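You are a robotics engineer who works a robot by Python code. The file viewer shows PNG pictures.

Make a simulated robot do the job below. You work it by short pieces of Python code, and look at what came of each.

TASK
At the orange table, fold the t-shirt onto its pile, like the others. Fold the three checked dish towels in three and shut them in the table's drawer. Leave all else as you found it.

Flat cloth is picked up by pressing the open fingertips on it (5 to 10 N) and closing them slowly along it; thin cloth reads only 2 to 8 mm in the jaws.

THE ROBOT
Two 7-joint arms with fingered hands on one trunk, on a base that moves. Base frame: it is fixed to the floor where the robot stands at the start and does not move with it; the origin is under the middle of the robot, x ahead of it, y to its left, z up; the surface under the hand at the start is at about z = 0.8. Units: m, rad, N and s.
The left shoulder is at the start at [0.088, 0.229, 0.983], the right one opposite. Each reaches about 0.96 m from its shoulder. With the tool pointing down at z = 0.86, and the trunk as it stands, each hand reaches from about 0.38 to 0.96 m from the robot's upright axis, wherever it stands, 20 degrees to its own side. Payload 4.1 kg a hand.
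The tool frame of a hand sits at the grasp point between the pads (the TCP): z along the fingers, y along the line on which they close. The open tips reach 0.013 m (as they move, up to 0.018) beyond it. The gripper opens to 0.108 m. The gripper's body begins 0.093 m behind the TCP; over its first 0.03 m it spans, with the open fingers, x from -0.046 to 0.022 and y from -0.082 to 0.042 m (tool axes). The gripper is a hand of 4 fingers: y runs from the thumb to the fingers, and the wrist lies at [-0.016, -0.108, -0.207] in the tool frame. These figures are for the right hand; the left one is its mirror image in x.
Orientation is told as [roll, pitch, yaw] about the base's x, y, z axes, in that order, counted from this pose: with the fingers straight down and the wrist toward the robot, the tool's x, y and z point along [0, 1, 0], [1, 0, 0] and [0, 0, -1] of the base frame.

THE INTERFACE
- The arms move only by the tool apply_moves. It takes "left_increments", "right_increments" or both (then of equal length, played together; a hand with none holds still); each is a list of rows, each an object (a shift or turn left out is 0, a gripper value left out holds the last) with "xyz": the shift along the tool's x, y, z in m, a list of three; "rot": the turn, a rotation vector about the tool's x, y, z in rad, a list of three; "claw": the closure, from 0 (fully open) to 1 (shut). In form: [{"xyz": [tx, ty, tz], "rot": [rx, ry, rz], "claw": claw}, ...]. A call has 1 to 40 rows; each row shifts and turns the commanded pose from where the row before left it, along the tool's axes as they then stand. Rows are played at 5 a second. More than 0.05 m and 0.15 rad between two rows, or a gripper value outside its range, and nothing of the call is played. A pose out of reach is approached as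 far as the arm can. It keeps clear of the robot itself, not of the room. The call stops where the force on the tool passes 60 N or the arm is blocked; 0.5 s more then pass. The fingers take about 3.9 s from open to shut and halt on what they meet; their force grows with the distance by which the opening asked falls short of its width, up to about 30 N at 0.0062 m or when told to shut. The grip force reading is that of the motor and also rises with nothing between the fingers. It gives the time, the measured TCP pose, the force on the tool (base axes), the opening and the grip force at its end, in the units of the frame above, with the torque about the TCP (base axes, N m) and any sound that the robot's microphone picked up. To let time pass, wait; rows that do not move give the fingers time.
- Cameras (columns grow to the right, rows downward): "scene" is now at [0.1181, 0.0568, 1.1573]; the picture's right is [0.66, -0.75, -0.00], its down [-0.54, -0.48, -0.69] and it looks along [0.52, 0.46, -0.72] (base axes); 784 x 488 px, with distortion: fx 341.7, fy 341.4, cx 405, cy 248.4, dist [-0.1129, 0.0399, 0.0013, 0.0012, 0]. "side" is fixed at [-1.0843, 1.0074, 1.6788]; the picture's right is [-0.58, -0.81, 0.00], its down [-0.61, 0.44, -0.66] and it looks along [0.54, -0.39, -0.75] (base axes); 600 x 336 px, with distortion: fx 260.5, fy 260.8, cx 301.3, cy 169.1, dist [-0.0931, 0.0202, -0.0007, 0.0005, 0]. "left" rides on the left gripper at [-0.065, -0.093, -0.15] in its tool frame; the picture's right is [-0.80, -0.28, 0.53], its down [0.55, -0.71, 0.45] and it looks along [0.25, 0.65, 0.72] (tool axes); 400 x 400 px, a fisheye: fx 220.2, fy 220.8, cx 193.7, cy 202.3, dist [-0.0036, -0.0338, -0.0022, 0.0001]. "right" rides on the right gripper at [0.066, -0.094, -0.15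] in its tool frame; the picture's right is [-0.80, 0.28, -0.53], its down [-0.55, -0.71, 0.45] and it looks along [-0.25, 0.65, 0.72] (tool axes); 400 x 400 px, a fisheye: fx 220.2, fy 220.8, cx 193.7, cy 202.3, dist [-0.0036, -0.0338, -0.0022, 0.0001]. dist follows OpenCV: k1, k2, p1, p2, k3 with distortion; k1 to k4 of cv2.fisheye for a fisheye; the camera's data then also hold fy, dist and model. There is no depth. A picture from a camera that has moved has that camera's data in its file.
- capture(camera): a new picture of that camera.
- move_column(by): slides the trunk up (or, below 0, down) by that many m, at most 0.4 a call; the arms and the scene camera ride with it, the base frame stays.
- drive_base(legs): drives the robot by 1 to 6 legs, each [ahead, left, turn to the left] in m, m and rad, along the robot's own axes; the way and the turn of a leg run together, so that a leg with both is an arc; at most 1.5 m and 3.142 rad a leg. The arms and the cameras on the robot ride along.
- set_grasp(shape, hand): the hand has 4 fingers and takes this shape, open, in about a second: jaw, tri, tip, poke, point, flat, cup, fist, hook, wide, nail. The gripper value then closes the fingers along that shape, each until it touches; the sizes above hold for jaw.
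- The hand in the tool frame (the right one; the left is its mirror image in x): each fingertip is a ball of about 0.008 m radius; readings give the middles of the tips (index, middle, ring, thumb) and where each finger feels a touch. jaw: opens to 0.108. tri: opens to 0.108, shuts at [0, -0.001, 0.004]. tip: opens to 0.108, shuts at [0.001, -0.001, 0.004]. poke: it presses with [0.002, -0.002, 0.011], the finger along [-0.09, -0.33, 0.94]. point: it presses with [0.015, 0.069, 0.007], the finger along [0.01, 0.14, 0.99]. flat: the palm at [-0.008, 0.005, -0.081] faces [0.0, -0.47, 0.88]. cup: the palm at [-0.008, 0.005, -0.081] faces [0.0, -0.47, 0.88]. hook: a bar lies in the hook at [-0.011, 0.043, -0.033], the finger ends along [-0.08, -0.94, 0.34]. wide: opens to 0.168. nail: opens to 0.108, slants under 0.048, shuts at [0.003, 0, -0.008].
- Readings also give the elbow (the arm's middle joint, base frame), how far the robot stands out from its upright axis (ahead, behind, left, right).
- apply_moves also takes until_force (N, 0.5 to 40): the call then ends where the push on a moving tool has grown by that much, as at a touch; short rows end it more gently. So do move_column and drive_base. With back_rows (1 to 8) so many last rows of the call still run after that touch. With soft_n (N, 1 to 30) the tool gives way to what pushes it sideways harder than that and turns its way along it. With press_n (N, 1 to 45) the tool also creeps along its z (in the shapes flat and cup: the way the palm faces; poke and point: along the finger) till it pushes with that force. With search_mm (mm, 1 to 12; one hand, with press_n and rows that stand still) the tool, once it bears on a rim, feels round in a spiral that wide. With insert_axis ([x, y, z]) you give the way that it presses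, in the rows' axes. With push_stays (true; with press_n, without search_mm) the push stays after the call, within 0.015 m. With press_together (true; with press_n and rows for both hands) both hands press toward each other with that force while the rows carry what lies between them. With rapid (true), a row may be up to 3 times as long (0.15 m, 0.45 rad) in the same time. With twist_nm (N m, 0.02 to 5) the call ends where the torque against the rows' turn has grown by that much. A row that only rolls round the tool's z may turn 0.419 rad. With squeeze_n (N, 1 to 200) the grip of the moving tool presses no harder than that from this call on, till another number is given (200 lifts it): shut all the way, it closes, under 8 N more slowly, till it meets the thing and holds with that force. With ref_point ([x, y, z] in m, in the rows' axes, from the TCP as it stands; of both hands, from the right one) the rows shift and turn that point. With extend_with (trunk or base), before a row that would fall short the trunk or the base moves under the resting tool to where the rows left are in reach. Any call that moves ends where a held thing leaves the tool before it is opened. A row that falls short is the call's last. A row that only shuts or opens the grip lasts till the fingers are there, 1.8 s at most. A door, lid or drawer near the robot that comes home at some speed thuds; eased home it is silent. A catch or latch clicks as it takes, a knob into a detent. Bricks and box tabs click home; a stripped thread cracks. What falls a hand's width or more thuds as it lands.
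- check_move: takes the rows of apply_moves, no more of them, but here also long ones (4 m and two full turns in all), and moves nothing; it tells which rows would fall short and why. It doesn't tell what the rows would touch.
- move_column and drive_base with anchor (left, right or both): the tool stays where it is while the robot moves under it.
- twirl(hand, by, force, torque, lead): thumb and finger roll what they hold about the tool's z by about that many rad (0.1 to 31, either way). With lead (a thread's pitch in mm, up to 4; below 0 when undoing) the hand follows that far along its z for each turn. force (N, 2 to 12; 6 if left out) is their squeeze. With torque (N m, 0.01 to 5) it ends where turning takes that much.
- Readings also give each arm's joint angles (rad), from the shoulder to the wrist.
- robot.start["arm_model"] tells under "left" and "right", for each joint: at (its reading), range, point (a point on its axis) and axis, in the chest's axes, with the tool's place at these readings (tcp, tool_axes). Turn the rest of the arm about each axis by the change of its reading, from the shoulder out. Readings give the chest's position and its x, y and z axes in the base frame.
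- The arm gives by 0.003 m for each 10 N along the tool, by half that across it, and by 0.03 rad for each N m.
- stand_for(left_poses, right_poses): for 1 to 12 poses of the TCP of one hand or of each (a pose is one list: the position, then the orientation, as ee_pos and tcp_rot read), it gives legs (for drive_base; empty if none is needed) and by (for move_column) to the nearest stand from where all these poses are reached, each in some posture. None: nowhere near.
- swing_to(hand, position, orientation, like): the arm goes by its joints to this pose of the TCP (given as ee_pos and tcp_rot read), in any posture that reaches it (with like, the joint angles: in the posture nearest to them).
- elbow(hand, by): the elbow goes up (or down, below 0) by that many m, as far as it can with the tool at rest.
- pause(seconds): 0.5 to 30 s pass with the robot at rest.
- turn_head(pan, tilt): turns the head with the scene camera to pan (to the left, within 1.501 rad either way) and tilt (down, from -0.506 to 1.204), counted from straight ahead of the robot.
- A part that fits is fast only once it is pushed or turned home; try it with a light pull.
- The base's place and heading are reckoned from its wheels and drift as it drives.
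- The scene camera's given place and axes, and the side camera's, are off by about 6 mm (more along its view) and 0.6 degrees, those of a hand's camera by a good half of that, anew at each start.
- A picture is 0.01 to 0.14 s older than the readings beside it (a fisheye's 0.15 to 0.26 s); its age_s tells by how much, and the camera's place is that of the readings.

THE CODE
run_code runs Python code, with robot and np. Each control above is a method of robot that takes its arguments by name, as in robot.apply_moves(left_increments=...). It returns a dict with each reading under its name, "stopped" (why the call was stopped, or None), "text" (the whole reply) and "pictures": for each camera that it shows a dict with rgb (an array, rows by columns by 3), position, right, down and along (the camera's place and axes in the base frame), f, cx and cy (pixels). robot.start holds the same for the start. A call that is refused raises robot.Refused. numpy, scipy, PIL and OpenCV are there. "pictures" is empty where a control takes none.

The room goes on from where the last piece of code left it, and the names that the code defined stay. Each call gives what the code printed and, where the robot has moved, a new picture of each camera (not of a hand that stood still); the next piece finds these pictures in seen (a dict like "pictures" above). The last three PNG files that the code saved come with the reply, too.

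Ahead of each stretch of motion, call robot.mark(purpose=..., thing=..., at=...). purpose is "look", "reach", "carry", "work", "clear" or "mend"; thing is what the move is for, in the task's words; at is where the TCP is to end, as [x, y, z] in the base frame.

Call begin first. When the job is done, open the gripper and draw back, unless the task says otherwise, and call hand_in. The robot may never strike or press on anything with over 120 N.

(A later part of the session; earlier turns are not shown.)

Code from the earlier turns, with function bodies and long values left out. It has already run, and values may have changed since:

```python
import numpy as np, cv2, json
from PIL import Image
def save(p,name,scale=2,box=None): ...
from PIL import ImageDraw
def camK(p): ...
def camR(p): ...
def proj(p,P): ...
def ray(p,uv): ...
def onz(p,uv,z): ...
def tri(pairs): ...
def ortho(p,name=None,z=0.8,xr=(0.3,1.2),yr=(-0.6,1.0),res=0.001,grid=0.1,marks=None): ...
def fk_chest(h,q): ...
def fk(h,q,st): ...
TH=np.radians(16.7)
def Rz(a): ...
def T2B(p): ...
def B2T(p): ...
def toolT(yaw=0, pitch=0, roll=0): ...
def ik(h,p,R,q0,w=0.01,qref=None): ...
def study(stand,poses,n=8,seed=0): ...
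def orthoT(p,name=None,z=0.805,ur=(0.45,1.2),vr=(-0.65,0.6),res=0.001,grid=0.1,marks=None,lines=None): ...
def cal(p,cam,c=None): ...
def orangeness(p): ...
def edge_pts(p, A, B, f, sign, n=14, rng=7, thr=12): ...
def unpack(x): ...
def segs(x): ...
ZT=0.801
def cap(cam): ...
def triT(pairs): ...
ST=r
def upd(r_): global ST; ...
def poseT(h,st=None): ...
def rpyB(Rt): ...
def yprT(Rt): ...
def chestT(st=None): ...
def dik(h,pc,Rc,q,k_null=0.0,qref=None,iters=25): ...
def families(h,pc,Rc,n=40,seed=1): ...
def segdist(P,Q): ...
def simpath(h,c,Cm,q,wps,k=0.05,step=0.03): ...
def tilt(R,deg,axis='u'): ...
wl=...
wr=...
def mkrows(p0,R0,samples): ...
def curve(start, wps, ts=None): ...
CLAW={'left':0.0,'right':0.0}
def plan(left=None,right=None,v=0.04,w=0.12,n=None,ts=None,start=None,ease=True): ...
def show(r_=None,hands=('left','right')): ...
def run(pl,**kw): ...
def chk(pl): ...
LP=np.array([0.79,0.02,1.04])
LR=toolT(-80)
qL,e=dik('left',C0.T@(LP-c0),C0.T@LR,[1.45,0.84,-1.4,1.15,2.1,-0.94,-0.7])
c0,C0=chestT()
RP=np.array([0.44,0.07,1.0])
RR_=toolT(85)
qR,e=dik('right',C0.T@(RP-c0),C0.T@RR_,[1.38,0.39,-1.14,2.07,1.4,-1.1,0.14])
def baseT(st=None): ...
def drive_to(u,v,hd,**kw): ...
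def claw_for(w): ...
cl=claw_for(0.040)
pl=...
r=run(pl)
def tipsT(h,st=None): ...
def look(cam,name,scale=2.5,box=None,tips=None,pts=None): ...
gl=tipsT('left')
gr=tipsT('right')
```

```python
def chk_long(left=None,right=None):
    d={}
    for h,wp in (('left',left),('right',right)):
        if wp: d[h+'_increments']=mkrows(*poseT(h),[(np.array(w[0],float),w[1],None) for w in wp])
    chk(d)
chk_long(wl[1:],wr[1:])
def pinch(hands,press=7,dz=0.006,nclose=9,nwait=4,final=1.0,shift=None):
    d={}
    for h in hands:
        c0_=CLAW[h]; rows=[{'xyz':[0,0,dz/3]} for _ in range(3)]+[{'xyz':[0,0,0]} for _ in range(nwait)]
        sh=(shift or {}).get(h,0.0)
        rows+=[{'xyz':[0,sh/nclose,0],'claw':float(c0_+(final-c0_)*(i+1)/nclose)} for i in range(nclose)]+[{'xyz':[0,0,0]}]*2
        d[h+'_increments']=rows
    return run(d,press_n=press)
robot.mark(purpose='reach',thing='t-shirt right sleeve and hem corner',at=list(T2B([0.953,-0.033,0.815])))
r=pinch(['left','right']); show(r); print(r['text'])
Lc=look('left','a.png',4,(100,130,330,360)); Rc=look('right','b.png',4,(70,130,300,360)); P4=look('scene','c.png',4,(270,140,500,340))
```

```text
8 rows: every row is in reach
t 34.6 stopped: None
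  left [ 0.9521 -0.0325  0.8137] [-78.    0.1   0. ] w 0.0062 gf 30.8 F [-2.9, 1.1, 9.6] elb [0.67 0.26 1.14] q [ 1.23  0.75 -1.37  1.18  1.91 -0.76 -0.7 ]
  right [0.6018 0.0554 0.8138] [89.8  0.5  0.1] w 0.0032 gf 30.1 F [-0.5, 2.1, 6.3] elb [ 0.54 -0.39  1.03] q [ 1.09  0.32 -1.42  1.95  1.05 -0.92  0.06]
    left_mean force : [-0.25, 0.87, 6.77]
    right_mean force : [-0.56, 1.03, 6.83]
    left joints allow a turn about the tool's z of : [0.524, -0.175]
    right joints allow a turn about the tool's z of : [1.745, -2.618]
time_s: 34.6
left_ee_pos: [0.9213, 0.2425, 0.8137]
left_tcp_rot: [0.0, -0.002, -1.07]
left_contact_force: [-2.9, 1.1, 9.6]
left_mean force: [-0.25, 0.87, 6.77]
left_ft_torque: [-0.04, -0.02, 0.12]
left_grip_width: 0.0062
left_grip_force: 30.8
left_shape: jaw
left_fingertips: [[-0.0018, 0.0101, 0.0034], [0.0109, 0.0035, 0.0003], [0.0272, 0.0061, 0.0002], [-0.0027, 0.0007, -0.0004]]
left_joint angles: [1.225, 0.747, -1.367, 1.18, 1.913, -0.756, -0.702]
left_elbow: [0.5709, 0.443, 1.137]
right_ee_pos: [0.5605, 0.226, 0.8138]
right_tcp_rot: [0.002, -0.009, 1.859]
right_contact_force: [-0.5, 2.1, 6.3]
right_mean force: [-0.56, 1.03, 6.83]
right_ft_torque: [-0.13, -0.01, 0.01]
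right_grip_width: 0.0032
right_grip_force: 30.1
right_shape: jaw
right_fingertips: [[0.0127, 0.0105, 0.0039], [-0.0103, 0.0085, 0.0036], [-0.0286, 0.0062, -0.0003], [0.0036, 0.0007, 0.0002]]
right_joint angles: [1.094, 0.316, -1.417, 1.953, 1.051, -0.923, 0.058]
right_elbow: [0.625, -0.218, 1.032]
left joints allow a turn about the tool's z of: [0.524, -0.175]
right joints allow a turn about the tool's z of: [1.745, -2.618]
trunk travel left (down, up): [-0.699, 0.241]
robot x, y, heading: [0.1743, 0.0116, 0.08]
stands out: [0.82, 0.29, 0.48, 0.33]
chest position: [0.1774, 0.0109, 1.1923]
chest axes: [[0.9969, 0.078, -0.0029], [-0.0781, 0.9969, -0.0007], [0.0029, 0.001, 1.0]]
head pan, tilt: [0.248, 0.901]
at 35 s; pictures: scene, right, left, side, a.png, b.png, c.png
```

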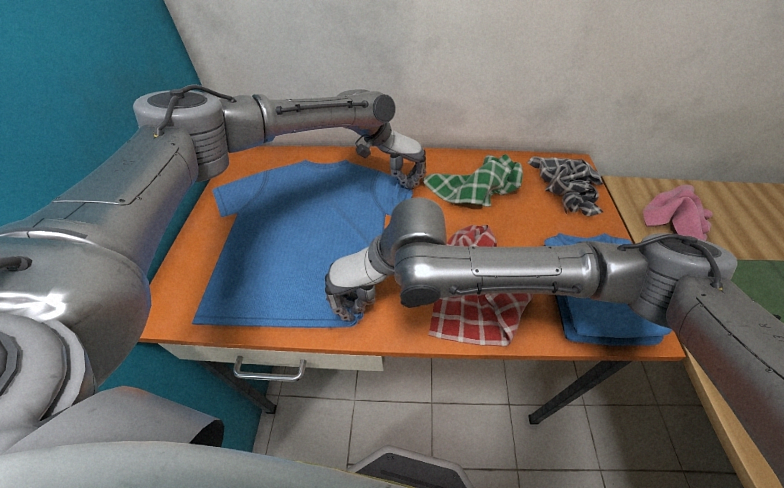

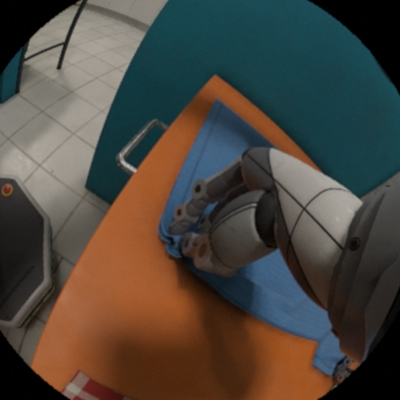

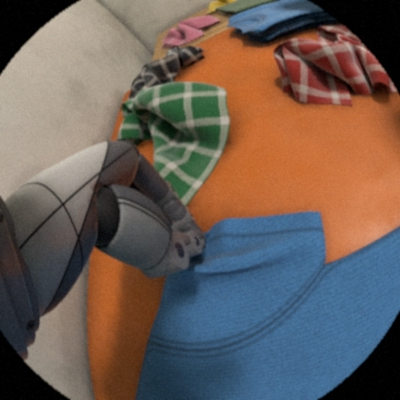

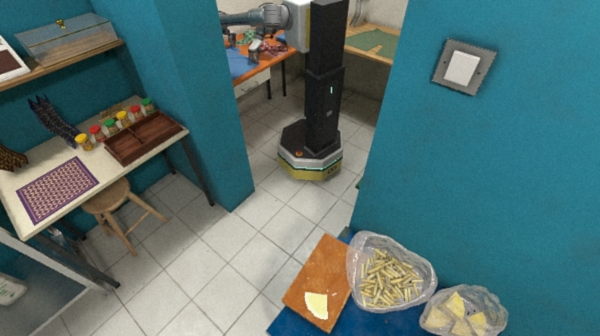

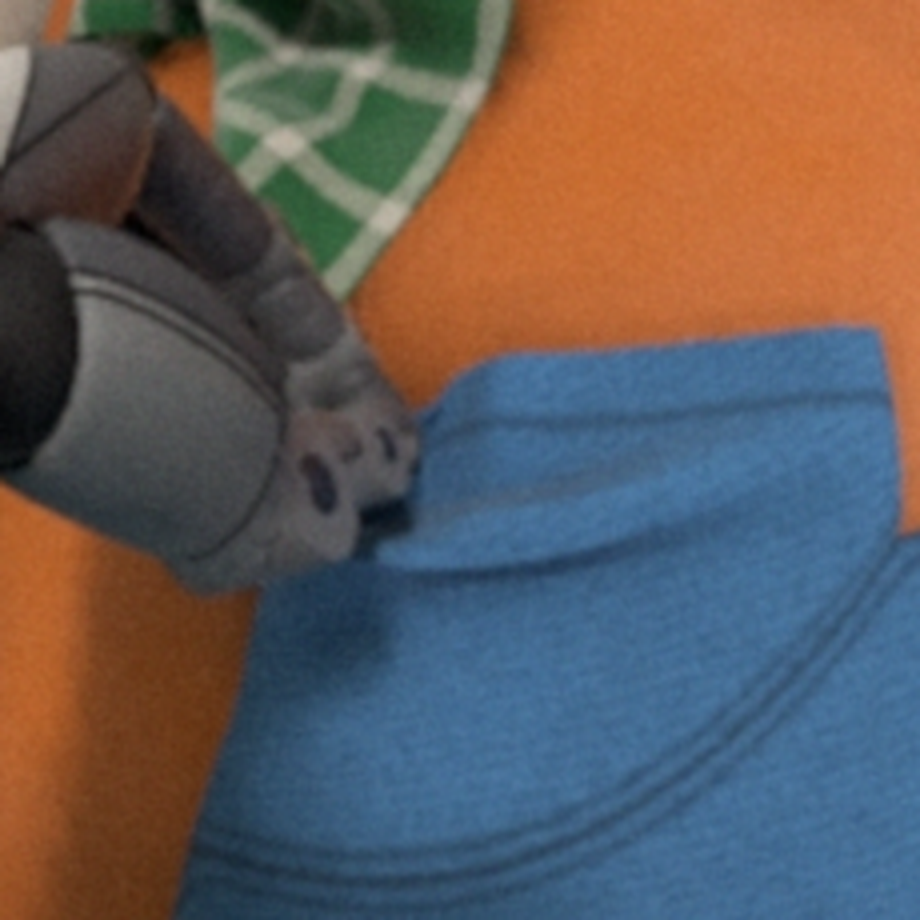

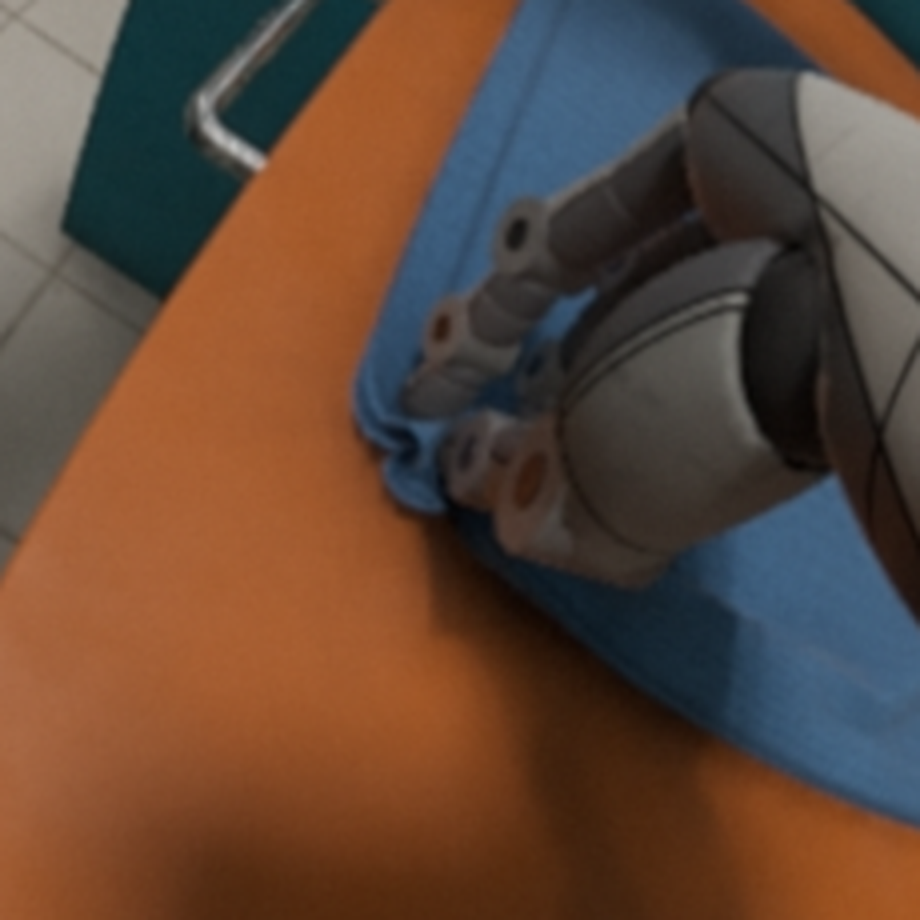

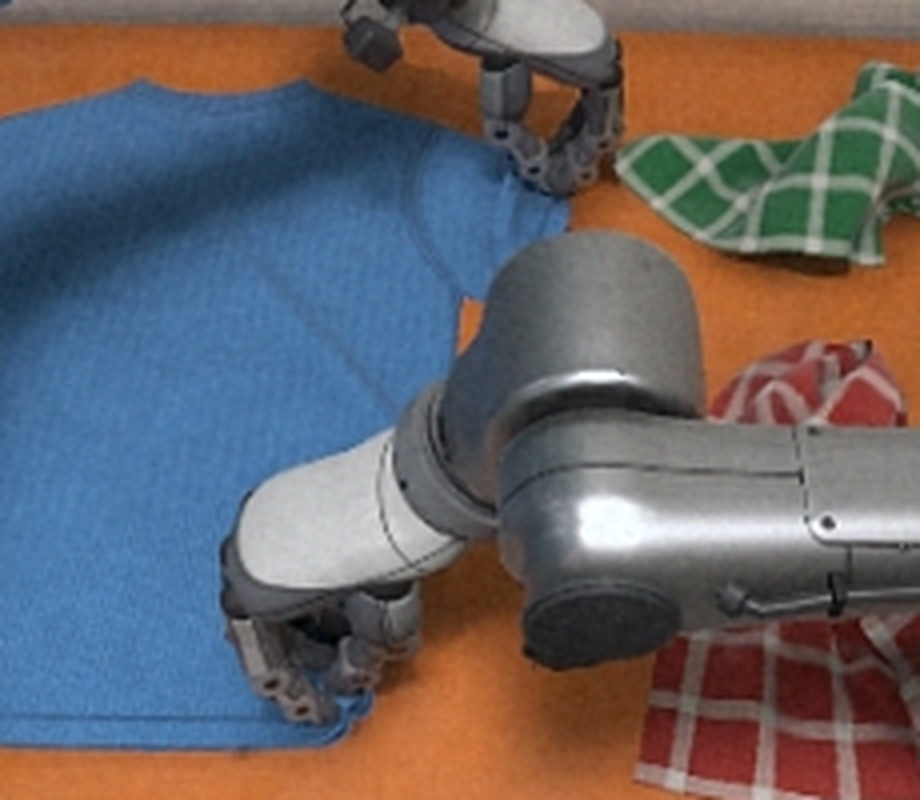

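```python
robot.mark(purpose='work',thing='t-shirt: draw it clear of the wall and fold its right side in',at=list(T2B([0.952,-0.06,0.875])))
pl=plan(left=[([0.952,-0.034,0.84],),([0.952,-0.06,0.875],)],right=[([0.602,0.054,0.83],),([0.602,0.02,0.85],)],v=0.015)
r=run(pl); show(r)
Lc=look('left','a.png',2.5); Rc=look('right','b.png',2.5); P4=look('scene','c.png',3.5,(150,120,550,360))
```

```text
t 36.1 stopped: stopped in row 3 (left hand): the held thing left the tool; the commanded pose is now the measured one
  left [ 0.953  -0.0356  0.8412] [-78.   -0.    0.1] w 0.0 gf 29.9 F [-0.3, -0.9, 0.0] elb [0.68 0.27 1.15] q [ 1.26  0.78 -1.36  1.23  1.9  -0.77 -0.64]
  right [0.6014 0.0505 0.8307] [89.8  0.2  0.1] w 0.0 gf 29.8 F [-0.2, -0.1, -2.1] elb [ 0.54 -0.39  1.04] q [ 1.12  0.33 -1.4   1.99  1.07 -0.95  0.08]
    left joints allow a turn about the tool's z of : [0.524, -0.175]
    right joints allow a turn about the tool's z of : [1.745, -3.316]
    stopped in row 3 (left hand) : the held thing left the tool; the commanded pose is now the measured one
at 36 s; pictures: scene, right, left, side, a.png, b.png, c.png
```

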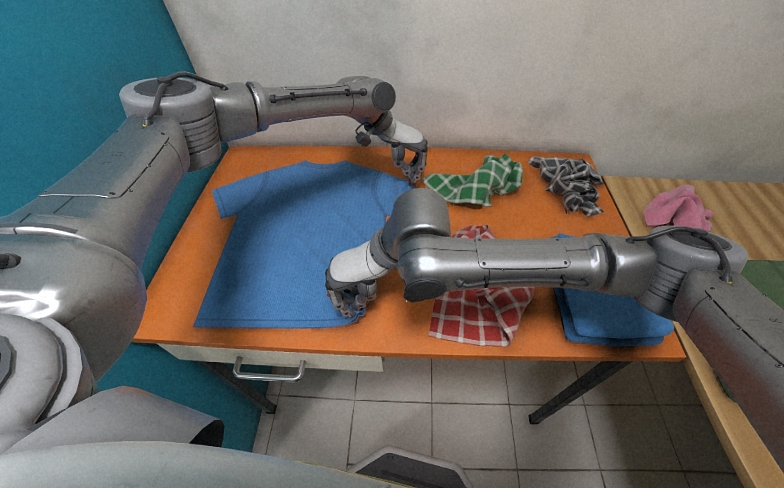

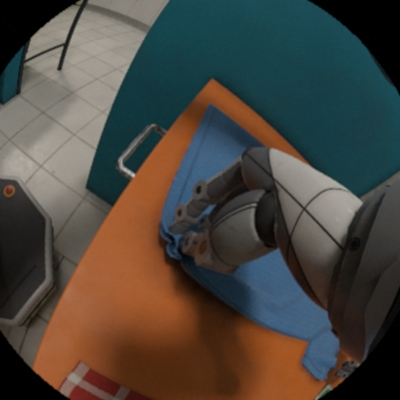

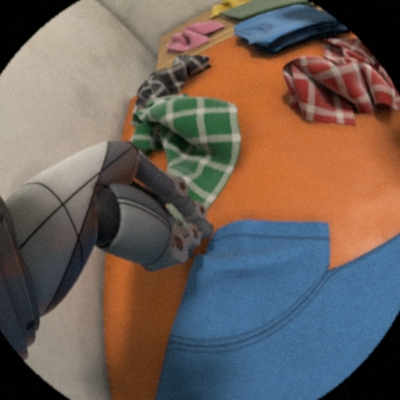

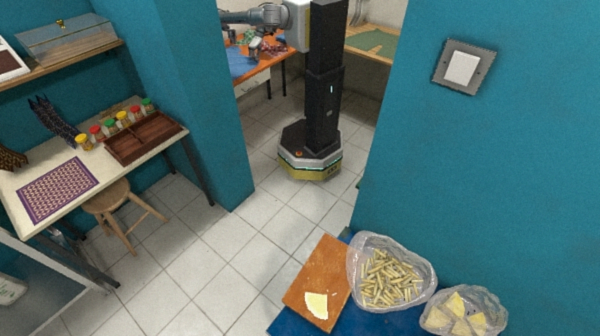

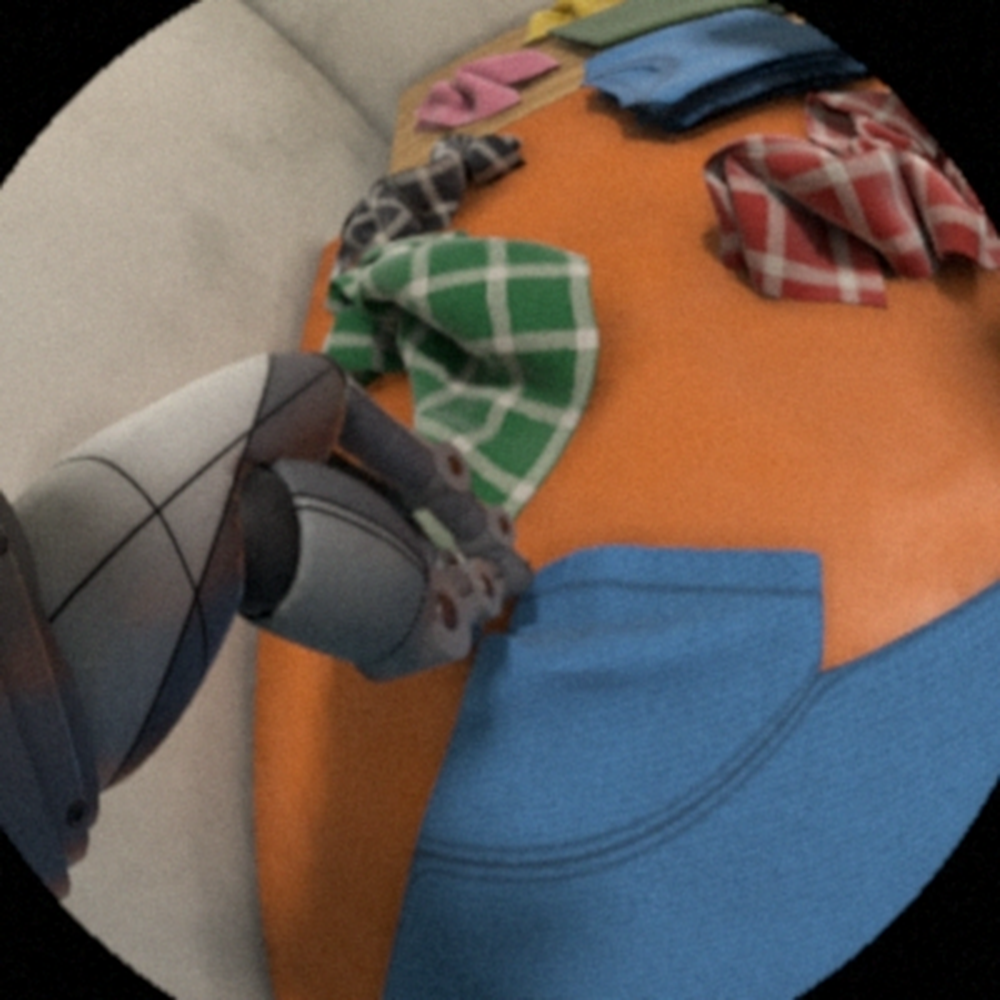

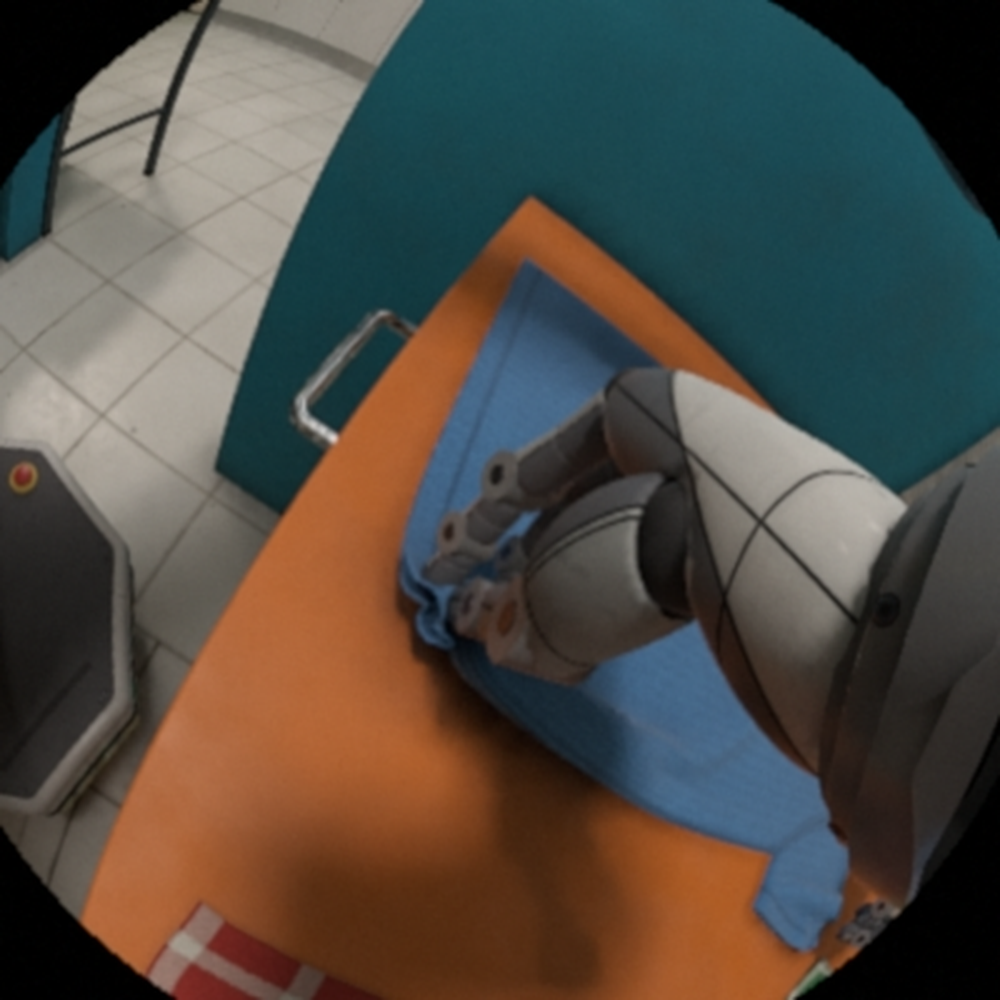

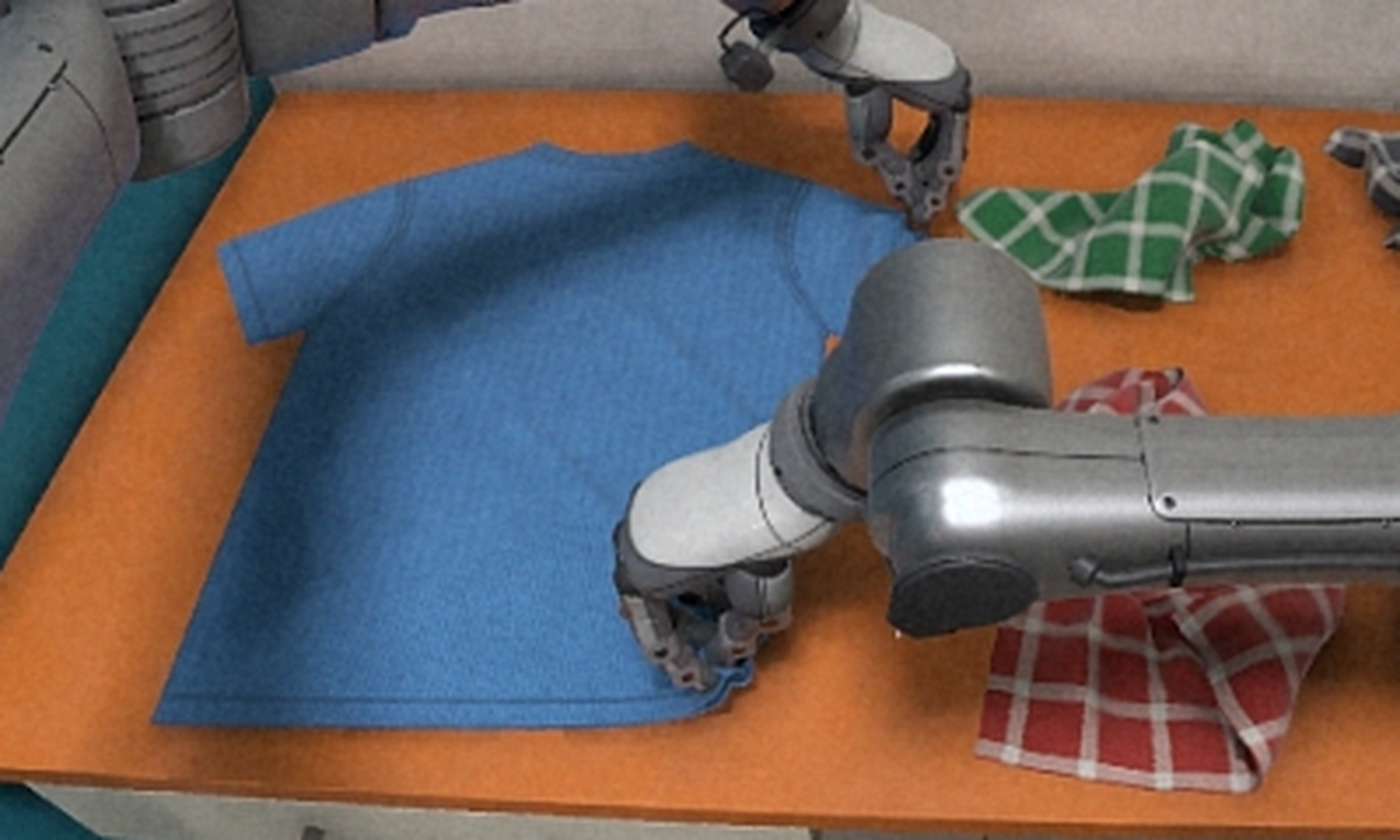

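```python
print(ST['left_fingertips'],ST['right_fingertips'])
orthoT(Lc,'a.png',z=ZT+0.002,ur=(0.8,1.12),vr=(-0.14,0.2),res=0.0004,grid=0.02)
orthoT(P4,'b.png',z=ZT+0.002,ur=(0.5,1.15),vr=(-0.2,0.55),res=0.0007,grid=0.05)
save(Rc,'c.png',8,(270,300,390,400))
```

```text
[[-0.0115, 0.0087, 0.0043], [0.0099, -0.0013, -0.0009], [0.0279, 0.0033, -0.0002], [-0.0039, 0.0074, -0.0029]] [[0.0153, 0.0083, 0.004], [-0.0091, 0.0099, 0.0036], [-0.0276, 0.0041, -0.0004], [0.0026, 0.0012, 0.0001]]
at 36 s; pictures: a.png, b.png, c.png
```

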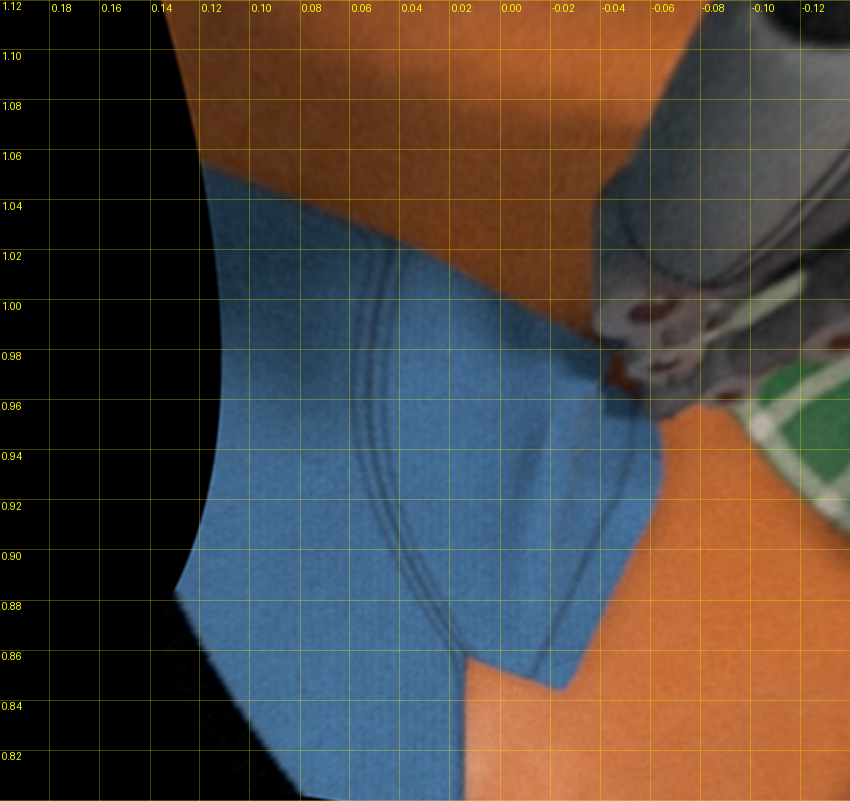

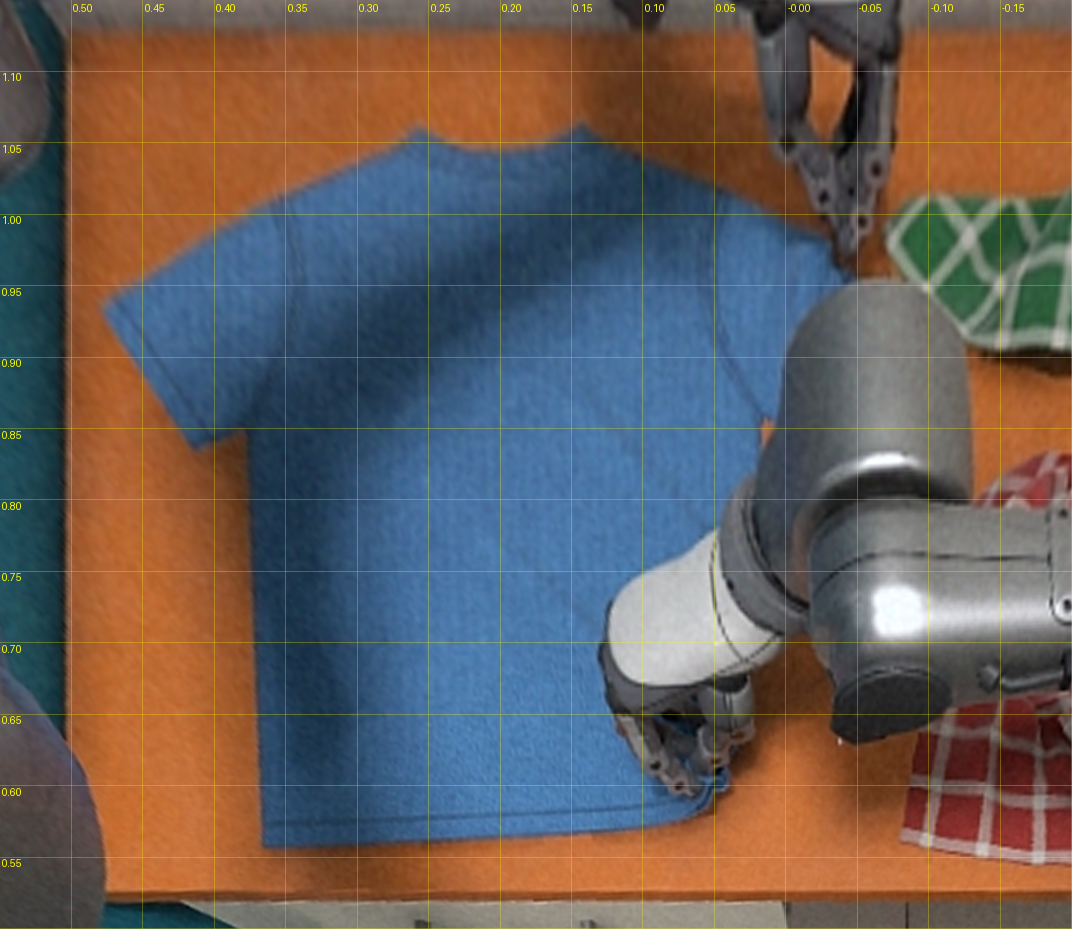

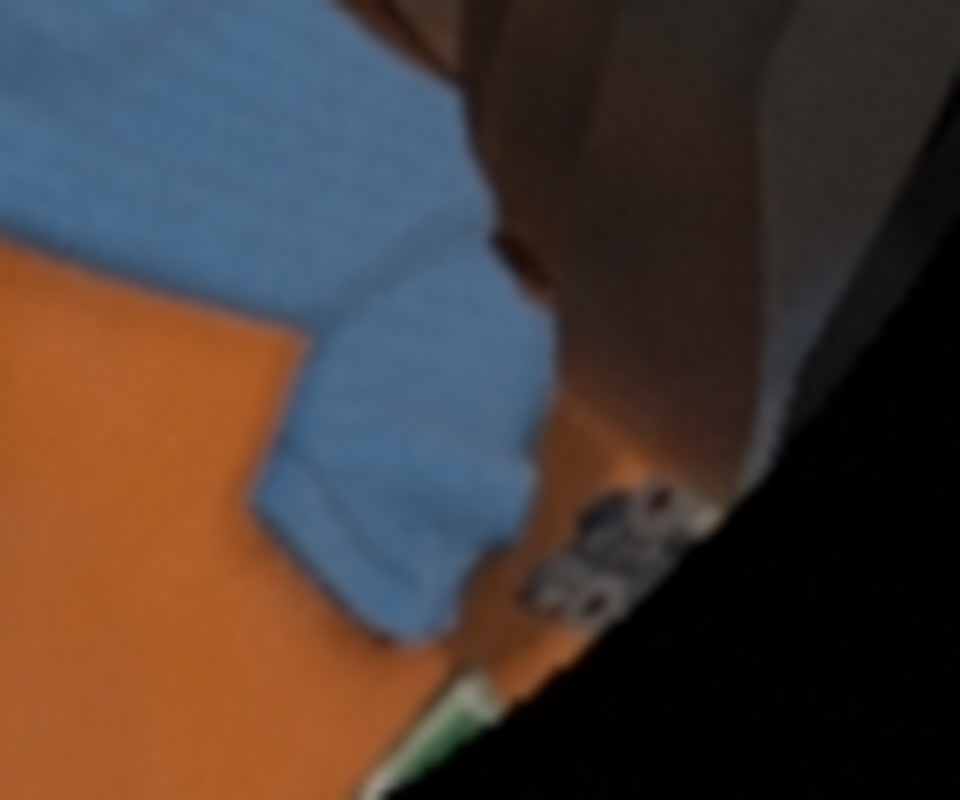

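```python
robot.mark(purpose='mend',thing='t-shirt right sleeve',at=list(T2B([0.93,-0.016,0.815])))
cl=claw_for(0.052); RL=toolT(-90,2)
pl=plan(left=[([0.933,-0.018,0.84],RL,cl),([0.93,-0.016,0.832],RL,cl)],n=9)
r=run(pl); show(r,['left'])
Lc=look('left','a.png',4,(100,130,330,360))
r=run(plan(left=[([0.93,-0.016,0.822],)],n=2))
r=pinch(['left'],press=9,dz=0.005,nclose=12); show(r,['left']); print(r['left_fingertips'])
Lc=look('left','b.png',4,(100,130,330,360))
```

```text
t 38.6 stopped: None
  left [ 0.9299 -0.0161  0.8313] [-90.    2.1  -0.1] w 0.0484 gf 0.2 F [0.3, 1.2, 1.7] elb [0.67 0.28 1.13] q [ 1.18  0.8  -1.25  1.22  1.99 -0.91 -0.95]
    left joints allow a turn about the tool's z of : [0.524, -0.349]
t 47.6 stopped: None
  left [ 0.9299 -0.0166  0.8149] [-89.9   2.5   0. ] w 0.0052 gf 30.2 F [1.4, 0.9, 9.6] elb [0.67 0.28 1.12] q [ 1.15  0.77 -1.23  1.18  1.98 -0.91 -0.98]
    left_mean force : [-0.68, 0.14, 9.01]
    right_mean force : [-0.41, 0.56, -0.81]
    left joints allow a turn about the tool's z of : [0.524, -0.349]
[[-0.0104, 0.0114, 0.0039], [0.0101, 0.0074, 0.0027], [0.0267, 0.0058, 0.0011], [-0.0018, -0.0032, 0.0003]]
at 48 s; pictures: scene, left, side, a.png, b.png
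```

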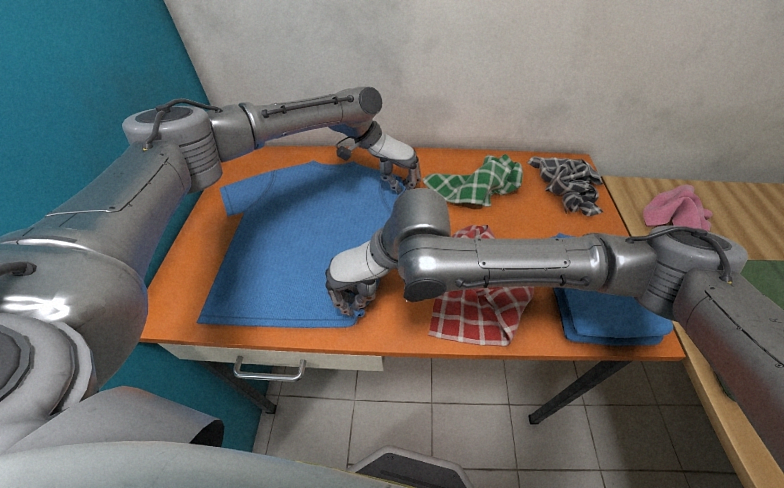

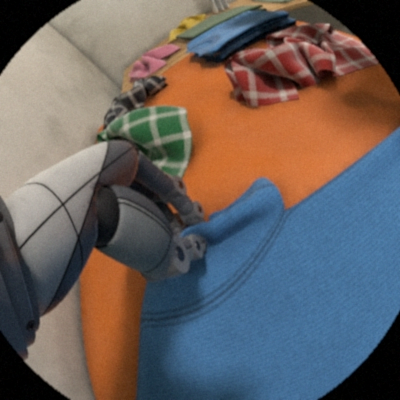

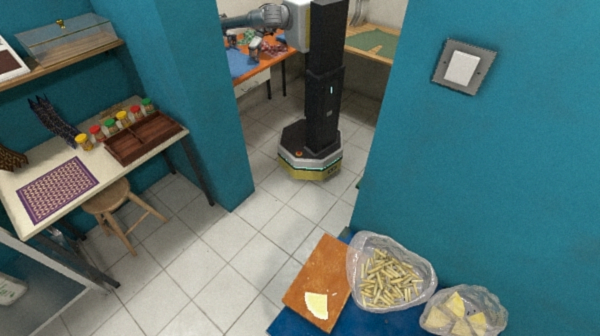

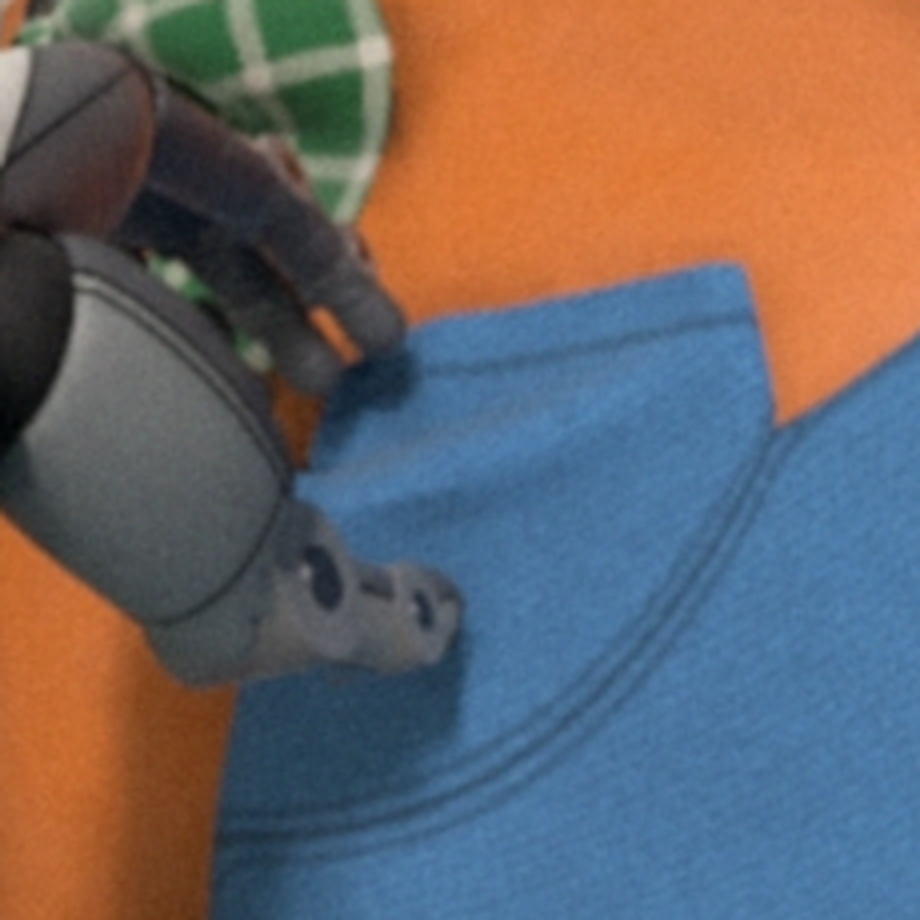

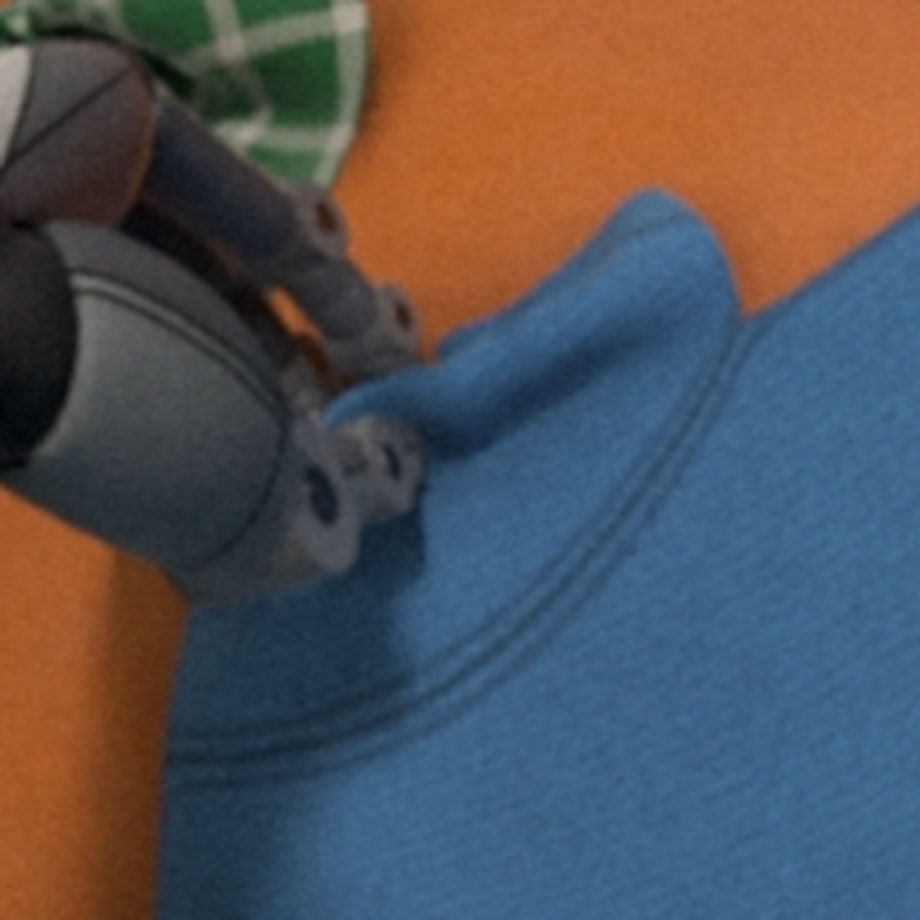

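```python
robot.mark(purpose='work',thing='t-shirt: draw it clear of the wall and fold its right side in',at=list(T2B([0.935,-0.115,0.875])))
pl=plan(left=[([0.93,-0.02,0.835],),([0.932,-0.055,0.865],),([0.935,-0.115,0.875],)],right=[([0.602,0.04,0.838],),([0.603,0.005,0.848],),([0.605,-0.065,0.85],)],v=0.018,ts=[0,0.2,0.55,1])
r=run(pl); show(r); print(r['left_fingertips'],r['right_fingertips'])
Lc=look('left','a.png',2.5); Rc=look('right','b.png',2.5); P4=cap('scene'); orthoT(P4,'c.png',z=ZT+0.002,ur=(0.5,1.15),vr=(-0.25,0.5),res=0.0007,grid=0.05)
```

```text
t 51.1 stopped: None
  left [ 0.9352 -0.115   0.868 ] [-89.9   2.1  -0.1] w 0.0012 gf 30.2 F [0.7, 0.1, -0.5] elb [0.68 0.21 1.15] q [ 1.29  0.64 -1.25  1.13  1.93 -0.93 -0.81]
  right [ 0.606  -0.0659  0.8494] [89.8  0.2  0.1] w 0.0 gf 31.0 F [0.5, -0.9, -0.6] elb [ 0.5  -0.5   1.08] q [ 1.1   0.63 -1.35  2.17  1.21 -0.92 -0.07]
    left joints allow a turn about the tool's z of : [0.349, -0.349]
    right joints allow a turn about the tool's z of : [1.745, -3.316]
[[-0.0103, 0.01, 0.0048], [0.01, 0.0077, 0.0041], [0.0272, 0.0022, 0.0007], [-0.0021, -0.0006, 0.0006]] [[0.0118, 0.0103, 0.0047], [-0.0109, 0.0074, 0.0041], [-0.0269, 0.0032, 0.0001], [0.0034, 0.0011, 0.0021]]
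at 52 s; pictures: scene, right, left, side, a.png, b.png, c.png
```

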